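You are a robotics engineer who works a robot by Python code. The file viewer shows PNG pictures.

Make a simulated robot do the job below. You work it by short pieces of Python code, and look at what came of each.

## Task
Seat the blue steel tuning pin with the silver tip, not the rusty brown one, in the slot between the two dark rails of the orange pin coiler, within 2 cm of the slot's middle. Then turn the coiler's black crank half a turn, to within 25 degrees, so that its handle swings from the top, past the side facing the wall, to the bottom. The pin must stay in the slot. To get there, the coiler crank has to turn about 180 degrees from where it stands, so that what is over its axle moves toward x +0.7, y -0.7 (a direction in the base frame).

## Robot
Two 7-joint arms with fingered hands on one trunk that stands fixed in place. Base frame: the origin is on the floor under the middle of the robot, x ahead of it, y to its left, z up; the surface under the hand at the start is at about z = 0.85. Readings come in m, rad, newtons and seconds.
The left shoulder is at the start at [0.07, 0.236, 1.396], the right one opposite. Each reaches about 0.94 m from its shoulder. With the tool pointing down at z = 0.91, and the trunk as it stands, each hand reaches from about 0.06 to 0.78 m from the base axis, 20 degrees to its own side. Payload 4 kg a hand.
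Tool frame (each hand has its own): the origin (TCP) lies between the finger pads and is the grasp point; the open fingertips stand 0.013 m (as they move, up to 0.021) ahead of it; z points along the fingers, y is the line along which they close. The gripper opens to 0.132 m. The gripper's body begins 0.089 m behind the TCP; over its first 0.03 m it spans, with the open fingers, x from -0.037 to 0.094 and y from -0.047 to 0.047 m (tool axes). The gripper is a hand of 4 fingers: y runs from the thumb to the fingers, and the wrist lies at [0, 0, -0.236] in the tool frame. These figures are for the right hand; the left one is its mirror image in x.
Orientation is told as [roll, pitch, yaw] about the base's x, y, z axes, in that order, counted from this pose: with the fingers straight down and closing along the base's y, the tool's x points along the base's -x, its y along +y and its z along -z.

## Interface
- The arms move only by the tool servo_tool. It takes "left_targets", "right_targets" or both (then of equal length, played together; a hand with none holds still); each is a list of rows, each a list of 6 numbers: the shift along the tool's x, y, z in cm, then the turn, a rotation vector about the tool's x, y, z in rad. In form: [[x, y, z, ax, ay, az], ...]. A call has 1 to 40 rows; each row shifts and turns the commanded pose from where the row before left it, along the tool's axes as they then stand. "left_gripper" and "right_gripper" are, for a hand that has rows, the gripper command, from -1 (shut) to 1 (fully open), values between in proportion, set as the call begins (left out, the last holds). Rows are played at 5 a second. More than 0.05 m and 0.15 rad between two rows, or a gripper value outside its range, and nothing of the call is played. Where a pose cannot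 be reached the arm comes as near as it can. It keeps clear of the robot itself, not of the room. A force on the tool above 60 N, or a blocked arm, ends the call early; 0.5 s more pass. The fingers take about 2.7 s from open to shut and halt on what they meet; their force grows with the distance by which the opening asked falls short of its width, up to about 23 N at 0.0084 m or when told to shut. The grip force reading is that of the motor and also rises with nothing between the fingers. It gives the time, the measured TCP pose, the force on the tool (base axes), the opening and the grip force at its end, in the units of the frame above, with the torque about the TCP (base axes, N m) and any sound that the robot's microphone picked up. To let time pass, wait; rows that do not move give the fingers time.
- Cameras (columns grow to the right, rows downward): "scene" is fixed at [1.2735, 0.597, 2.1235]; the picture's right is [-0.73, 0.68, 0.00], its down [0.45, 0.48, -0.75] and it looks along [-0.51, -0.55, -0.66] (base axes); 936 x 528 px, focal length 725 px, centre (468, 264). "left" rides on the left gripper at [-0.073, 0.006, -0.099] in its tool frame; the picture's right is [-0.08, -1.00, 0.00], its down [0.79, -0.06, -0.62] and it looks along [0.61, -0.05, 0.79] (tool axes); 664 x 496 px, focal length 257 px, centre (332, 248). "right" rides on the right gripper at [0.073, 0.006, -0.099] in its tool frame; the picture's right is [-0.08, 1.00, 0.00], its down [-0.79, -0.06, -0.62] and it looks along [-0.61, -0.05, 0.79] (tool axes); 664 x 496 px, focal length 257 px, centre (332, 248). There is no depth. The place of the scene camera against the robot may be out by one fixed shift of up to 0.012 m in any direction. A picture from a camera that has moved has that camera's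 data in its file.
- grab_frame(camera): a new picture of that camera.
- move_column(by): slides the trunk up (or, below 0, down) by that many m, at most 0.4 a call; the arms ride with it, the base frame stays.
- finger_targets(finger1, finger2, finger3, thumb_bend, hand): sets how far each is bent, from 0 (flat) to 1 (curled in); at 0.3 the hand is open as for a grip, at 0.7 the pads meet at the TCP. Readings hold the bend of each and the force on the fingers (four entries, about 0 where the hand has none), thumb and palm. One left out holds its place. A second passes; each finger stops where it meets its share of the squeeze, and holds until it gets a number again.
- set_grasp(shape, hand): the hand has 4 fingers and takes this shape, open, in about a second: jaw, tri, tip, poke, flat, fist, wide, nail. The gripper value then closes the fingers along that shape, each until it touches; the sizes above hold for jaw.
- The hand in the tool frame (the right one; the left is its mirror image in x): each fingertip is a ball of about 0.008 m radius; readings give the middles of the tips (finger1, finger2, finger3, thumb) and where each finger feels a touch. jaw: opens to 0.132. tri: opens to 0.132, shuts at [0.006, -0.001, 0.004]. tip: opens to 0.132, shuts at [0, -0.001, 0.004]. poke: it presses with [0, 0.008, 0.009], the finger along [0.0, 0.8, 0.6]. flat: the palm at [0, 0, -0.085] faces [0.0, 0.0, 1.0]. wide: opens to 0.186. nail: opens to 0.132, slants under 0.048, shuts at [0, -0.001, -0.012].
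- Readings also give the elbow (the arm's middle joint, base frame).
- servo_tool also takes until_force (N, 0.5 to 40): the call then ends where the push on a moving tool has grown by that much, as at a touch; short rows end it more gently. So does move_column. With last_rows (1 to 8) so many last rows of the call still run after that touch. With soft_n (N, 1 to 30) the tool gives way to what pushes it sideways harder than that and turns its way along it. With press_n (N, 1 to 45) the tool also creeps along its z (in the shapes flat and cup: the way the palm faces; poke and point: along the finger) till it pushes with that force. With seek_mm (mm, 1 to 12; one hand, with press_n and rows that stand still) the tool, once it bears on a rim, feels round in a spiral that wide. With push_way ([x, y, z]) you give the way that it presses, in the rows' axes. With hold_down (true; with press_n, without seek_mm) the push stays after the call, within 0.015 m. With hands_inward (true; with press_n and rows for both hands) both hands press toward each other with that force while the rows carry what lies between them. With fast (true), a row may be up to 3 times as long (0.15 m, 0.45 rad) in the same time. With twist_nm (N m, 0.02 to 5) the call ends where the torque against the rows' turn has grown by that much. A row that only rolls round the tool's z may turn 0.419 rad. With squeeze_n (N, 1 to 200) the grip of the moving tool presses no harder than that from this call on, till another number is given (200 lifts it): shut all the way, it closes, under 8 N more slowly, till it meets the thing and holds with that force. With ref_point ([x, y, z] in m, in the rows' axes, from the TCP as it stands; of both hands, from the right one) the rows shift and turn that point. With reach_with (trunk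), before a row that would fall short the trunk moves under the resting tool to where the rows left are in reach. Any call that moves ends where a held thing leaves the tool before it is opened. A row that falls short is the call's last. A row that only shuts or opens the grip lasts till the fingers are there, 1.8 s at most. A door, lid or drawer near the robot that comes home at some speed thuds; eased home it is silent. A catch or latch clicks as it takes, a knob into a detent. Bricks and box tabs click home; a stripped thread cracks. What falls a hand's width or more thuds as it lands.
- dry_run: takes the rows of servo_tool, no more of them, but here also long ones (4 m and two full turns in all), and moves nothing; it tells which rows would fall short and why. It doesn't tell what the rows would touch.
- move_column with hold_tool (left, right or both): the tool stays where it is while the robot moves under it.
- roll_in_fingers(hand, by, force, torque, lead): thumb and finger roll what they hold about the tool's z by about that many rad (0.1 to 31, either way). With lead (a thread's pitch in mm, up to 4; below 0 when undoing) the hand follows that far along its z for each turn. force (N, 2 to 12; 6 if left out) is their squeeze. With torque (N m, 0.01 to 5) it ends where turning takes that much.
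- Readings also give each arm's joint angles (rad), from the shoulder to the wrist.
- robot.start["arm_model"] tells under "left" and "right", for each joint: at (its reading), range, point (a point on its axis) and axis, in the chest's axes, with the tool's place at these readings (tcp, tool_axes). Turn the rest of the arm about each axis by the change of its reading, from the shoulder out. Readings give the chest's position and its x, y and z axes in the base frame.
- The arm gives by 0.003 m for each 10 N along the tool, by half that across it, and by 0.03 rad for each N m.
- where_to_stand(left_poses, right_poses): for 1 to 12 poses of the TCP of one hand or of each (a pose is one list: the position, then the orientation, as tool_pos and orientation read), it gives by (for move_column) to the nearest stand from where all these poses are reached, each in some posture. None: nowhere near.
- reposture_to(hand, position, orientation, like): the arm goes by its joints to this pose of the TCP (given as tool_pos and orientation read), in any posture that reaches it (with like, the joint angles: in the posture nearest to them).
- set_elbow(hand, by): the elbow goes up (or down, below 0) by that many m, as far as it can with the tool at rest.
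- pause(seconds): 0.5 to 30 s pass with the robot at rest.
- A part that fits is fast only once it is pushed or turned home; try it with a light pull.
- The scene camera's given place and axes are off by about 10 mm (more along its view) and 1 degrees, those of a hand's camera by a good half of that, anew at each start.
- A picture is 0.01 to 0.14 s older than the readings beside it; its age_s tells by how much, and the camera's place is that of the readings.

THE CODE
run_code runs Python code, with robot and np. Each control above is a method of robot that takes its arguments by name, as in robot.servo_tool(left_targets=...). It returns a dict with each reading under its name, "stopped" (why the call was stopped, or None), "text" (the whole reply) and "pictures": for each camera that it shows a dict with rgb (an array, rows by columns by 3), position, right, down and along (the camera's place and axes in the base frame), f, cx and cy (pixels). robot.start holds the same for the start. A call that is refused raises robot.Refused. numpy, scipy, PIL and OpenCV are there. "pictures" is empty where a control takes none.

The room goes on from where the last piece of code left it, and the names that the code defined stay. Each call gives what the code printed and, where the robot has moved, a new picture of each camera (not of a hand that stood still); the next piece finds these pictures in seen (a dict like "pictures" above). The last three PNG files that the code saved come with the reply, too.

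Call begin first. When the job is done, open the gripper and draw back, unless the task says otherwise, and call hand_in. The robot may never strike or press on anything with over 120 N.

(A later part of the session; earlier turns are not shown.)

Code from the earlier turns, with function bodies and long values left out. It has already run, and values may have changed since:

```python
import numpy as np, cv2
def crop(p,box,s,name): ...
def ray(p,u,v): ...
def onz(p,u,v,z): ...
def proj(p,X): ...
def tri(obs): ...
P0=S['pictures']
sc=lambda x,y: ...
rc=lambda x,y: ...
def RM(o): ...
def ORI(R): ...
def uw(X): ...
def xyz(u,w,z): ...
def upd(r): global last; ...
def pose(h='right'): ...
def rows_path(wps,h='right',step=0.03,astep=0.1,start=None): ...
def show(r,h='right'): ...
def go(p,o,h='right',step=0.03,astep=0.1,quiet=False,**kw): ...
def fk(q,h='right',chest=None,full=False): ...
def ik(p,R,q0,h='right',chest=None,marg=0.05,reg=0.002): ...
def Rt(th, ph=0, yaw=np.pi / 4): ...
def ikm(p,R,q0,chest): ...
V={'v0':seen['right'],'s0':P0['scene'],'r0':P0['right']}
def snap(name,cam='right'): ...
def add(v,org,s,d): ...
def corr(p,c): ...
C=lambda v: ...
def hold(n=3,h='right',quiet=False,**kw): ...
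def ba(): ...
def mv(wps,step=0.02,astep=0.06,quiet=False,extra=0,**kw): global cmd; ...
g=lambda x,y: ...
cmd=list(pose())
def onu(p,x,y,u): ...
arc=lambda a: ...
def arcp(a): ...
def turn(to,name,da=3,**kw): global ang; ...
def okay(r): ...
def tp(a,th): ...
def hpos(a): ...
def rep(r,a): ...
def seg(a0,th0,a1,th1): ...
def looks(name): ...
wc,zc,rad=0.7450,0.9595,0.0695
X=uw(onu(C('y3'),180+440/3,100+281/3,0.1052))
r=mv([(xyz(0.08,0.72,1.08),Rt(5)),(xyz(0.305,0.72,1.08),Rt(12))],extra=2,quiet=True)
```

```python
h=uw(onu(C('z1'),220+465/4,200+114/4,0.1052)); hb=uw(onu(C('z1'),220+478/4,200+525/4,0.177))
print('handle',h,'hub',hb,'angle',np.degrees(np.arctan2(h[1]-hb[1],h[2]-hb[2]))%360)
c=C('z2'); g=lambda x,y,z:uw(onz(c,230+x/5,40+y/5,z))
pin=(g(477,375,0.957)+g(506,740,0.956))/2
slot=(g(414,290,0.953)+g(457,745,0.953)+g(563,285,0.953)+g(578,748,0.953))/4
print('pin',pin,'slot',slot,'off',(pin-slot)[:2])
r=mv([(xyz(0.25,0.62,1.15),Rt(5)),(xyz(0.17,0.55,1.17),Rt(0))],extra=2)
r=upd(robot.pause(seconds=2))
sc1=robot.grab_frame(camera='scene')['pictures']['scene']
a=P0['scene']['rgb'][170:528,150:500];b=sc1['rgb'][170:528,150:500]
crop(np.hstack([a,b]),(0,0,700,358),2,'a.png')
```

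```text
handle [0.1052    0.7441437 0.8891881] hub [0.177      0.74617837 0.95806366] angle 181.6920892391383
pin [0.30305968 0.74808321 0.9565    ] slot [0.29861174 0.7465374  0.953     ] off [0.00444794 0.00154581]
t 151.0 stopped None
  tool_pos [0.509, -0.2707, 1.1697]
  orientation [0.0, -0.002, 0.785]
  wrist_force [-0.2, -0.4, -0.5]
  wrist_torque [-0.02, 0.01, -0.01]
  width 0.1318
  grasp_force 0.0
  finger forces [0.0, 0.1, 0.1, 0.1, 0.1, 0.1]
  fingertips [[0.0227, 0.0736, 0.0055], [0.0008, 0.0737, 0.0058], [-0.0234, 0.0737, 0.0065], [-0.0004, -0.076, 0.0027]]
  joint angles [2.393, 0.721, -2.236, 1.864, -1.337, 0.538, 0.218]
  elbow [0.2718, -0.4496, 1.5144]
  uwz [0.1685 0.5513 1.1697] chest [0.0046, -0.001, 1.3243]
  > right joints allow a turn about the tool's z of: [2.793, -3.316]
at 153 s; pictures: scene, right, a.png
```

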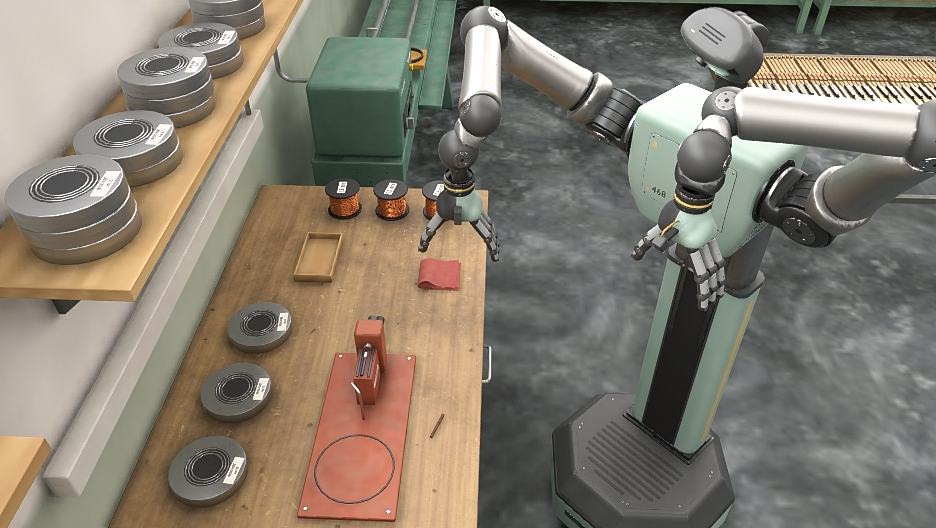

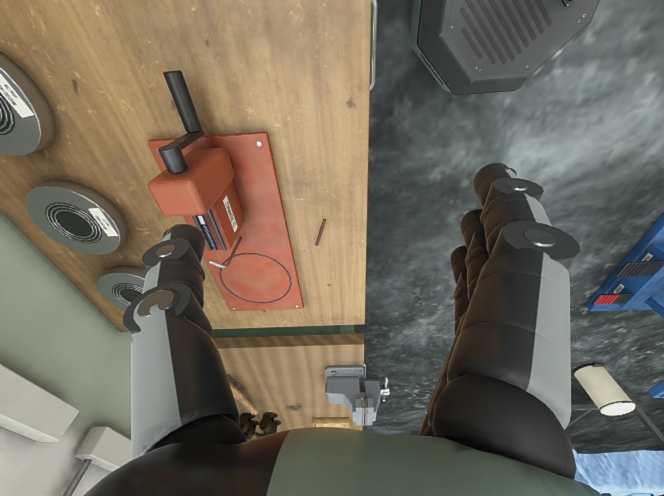

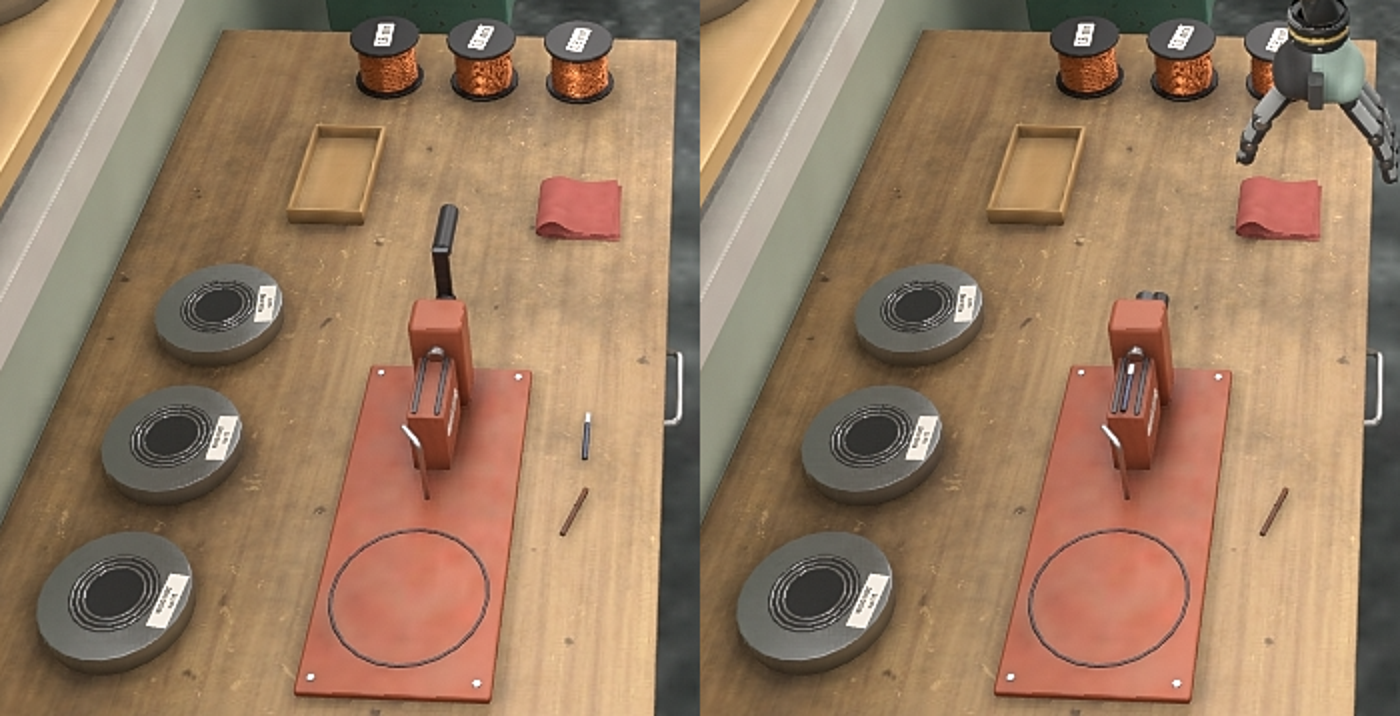

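Request:
hand_in()

```text
Handed in.
```

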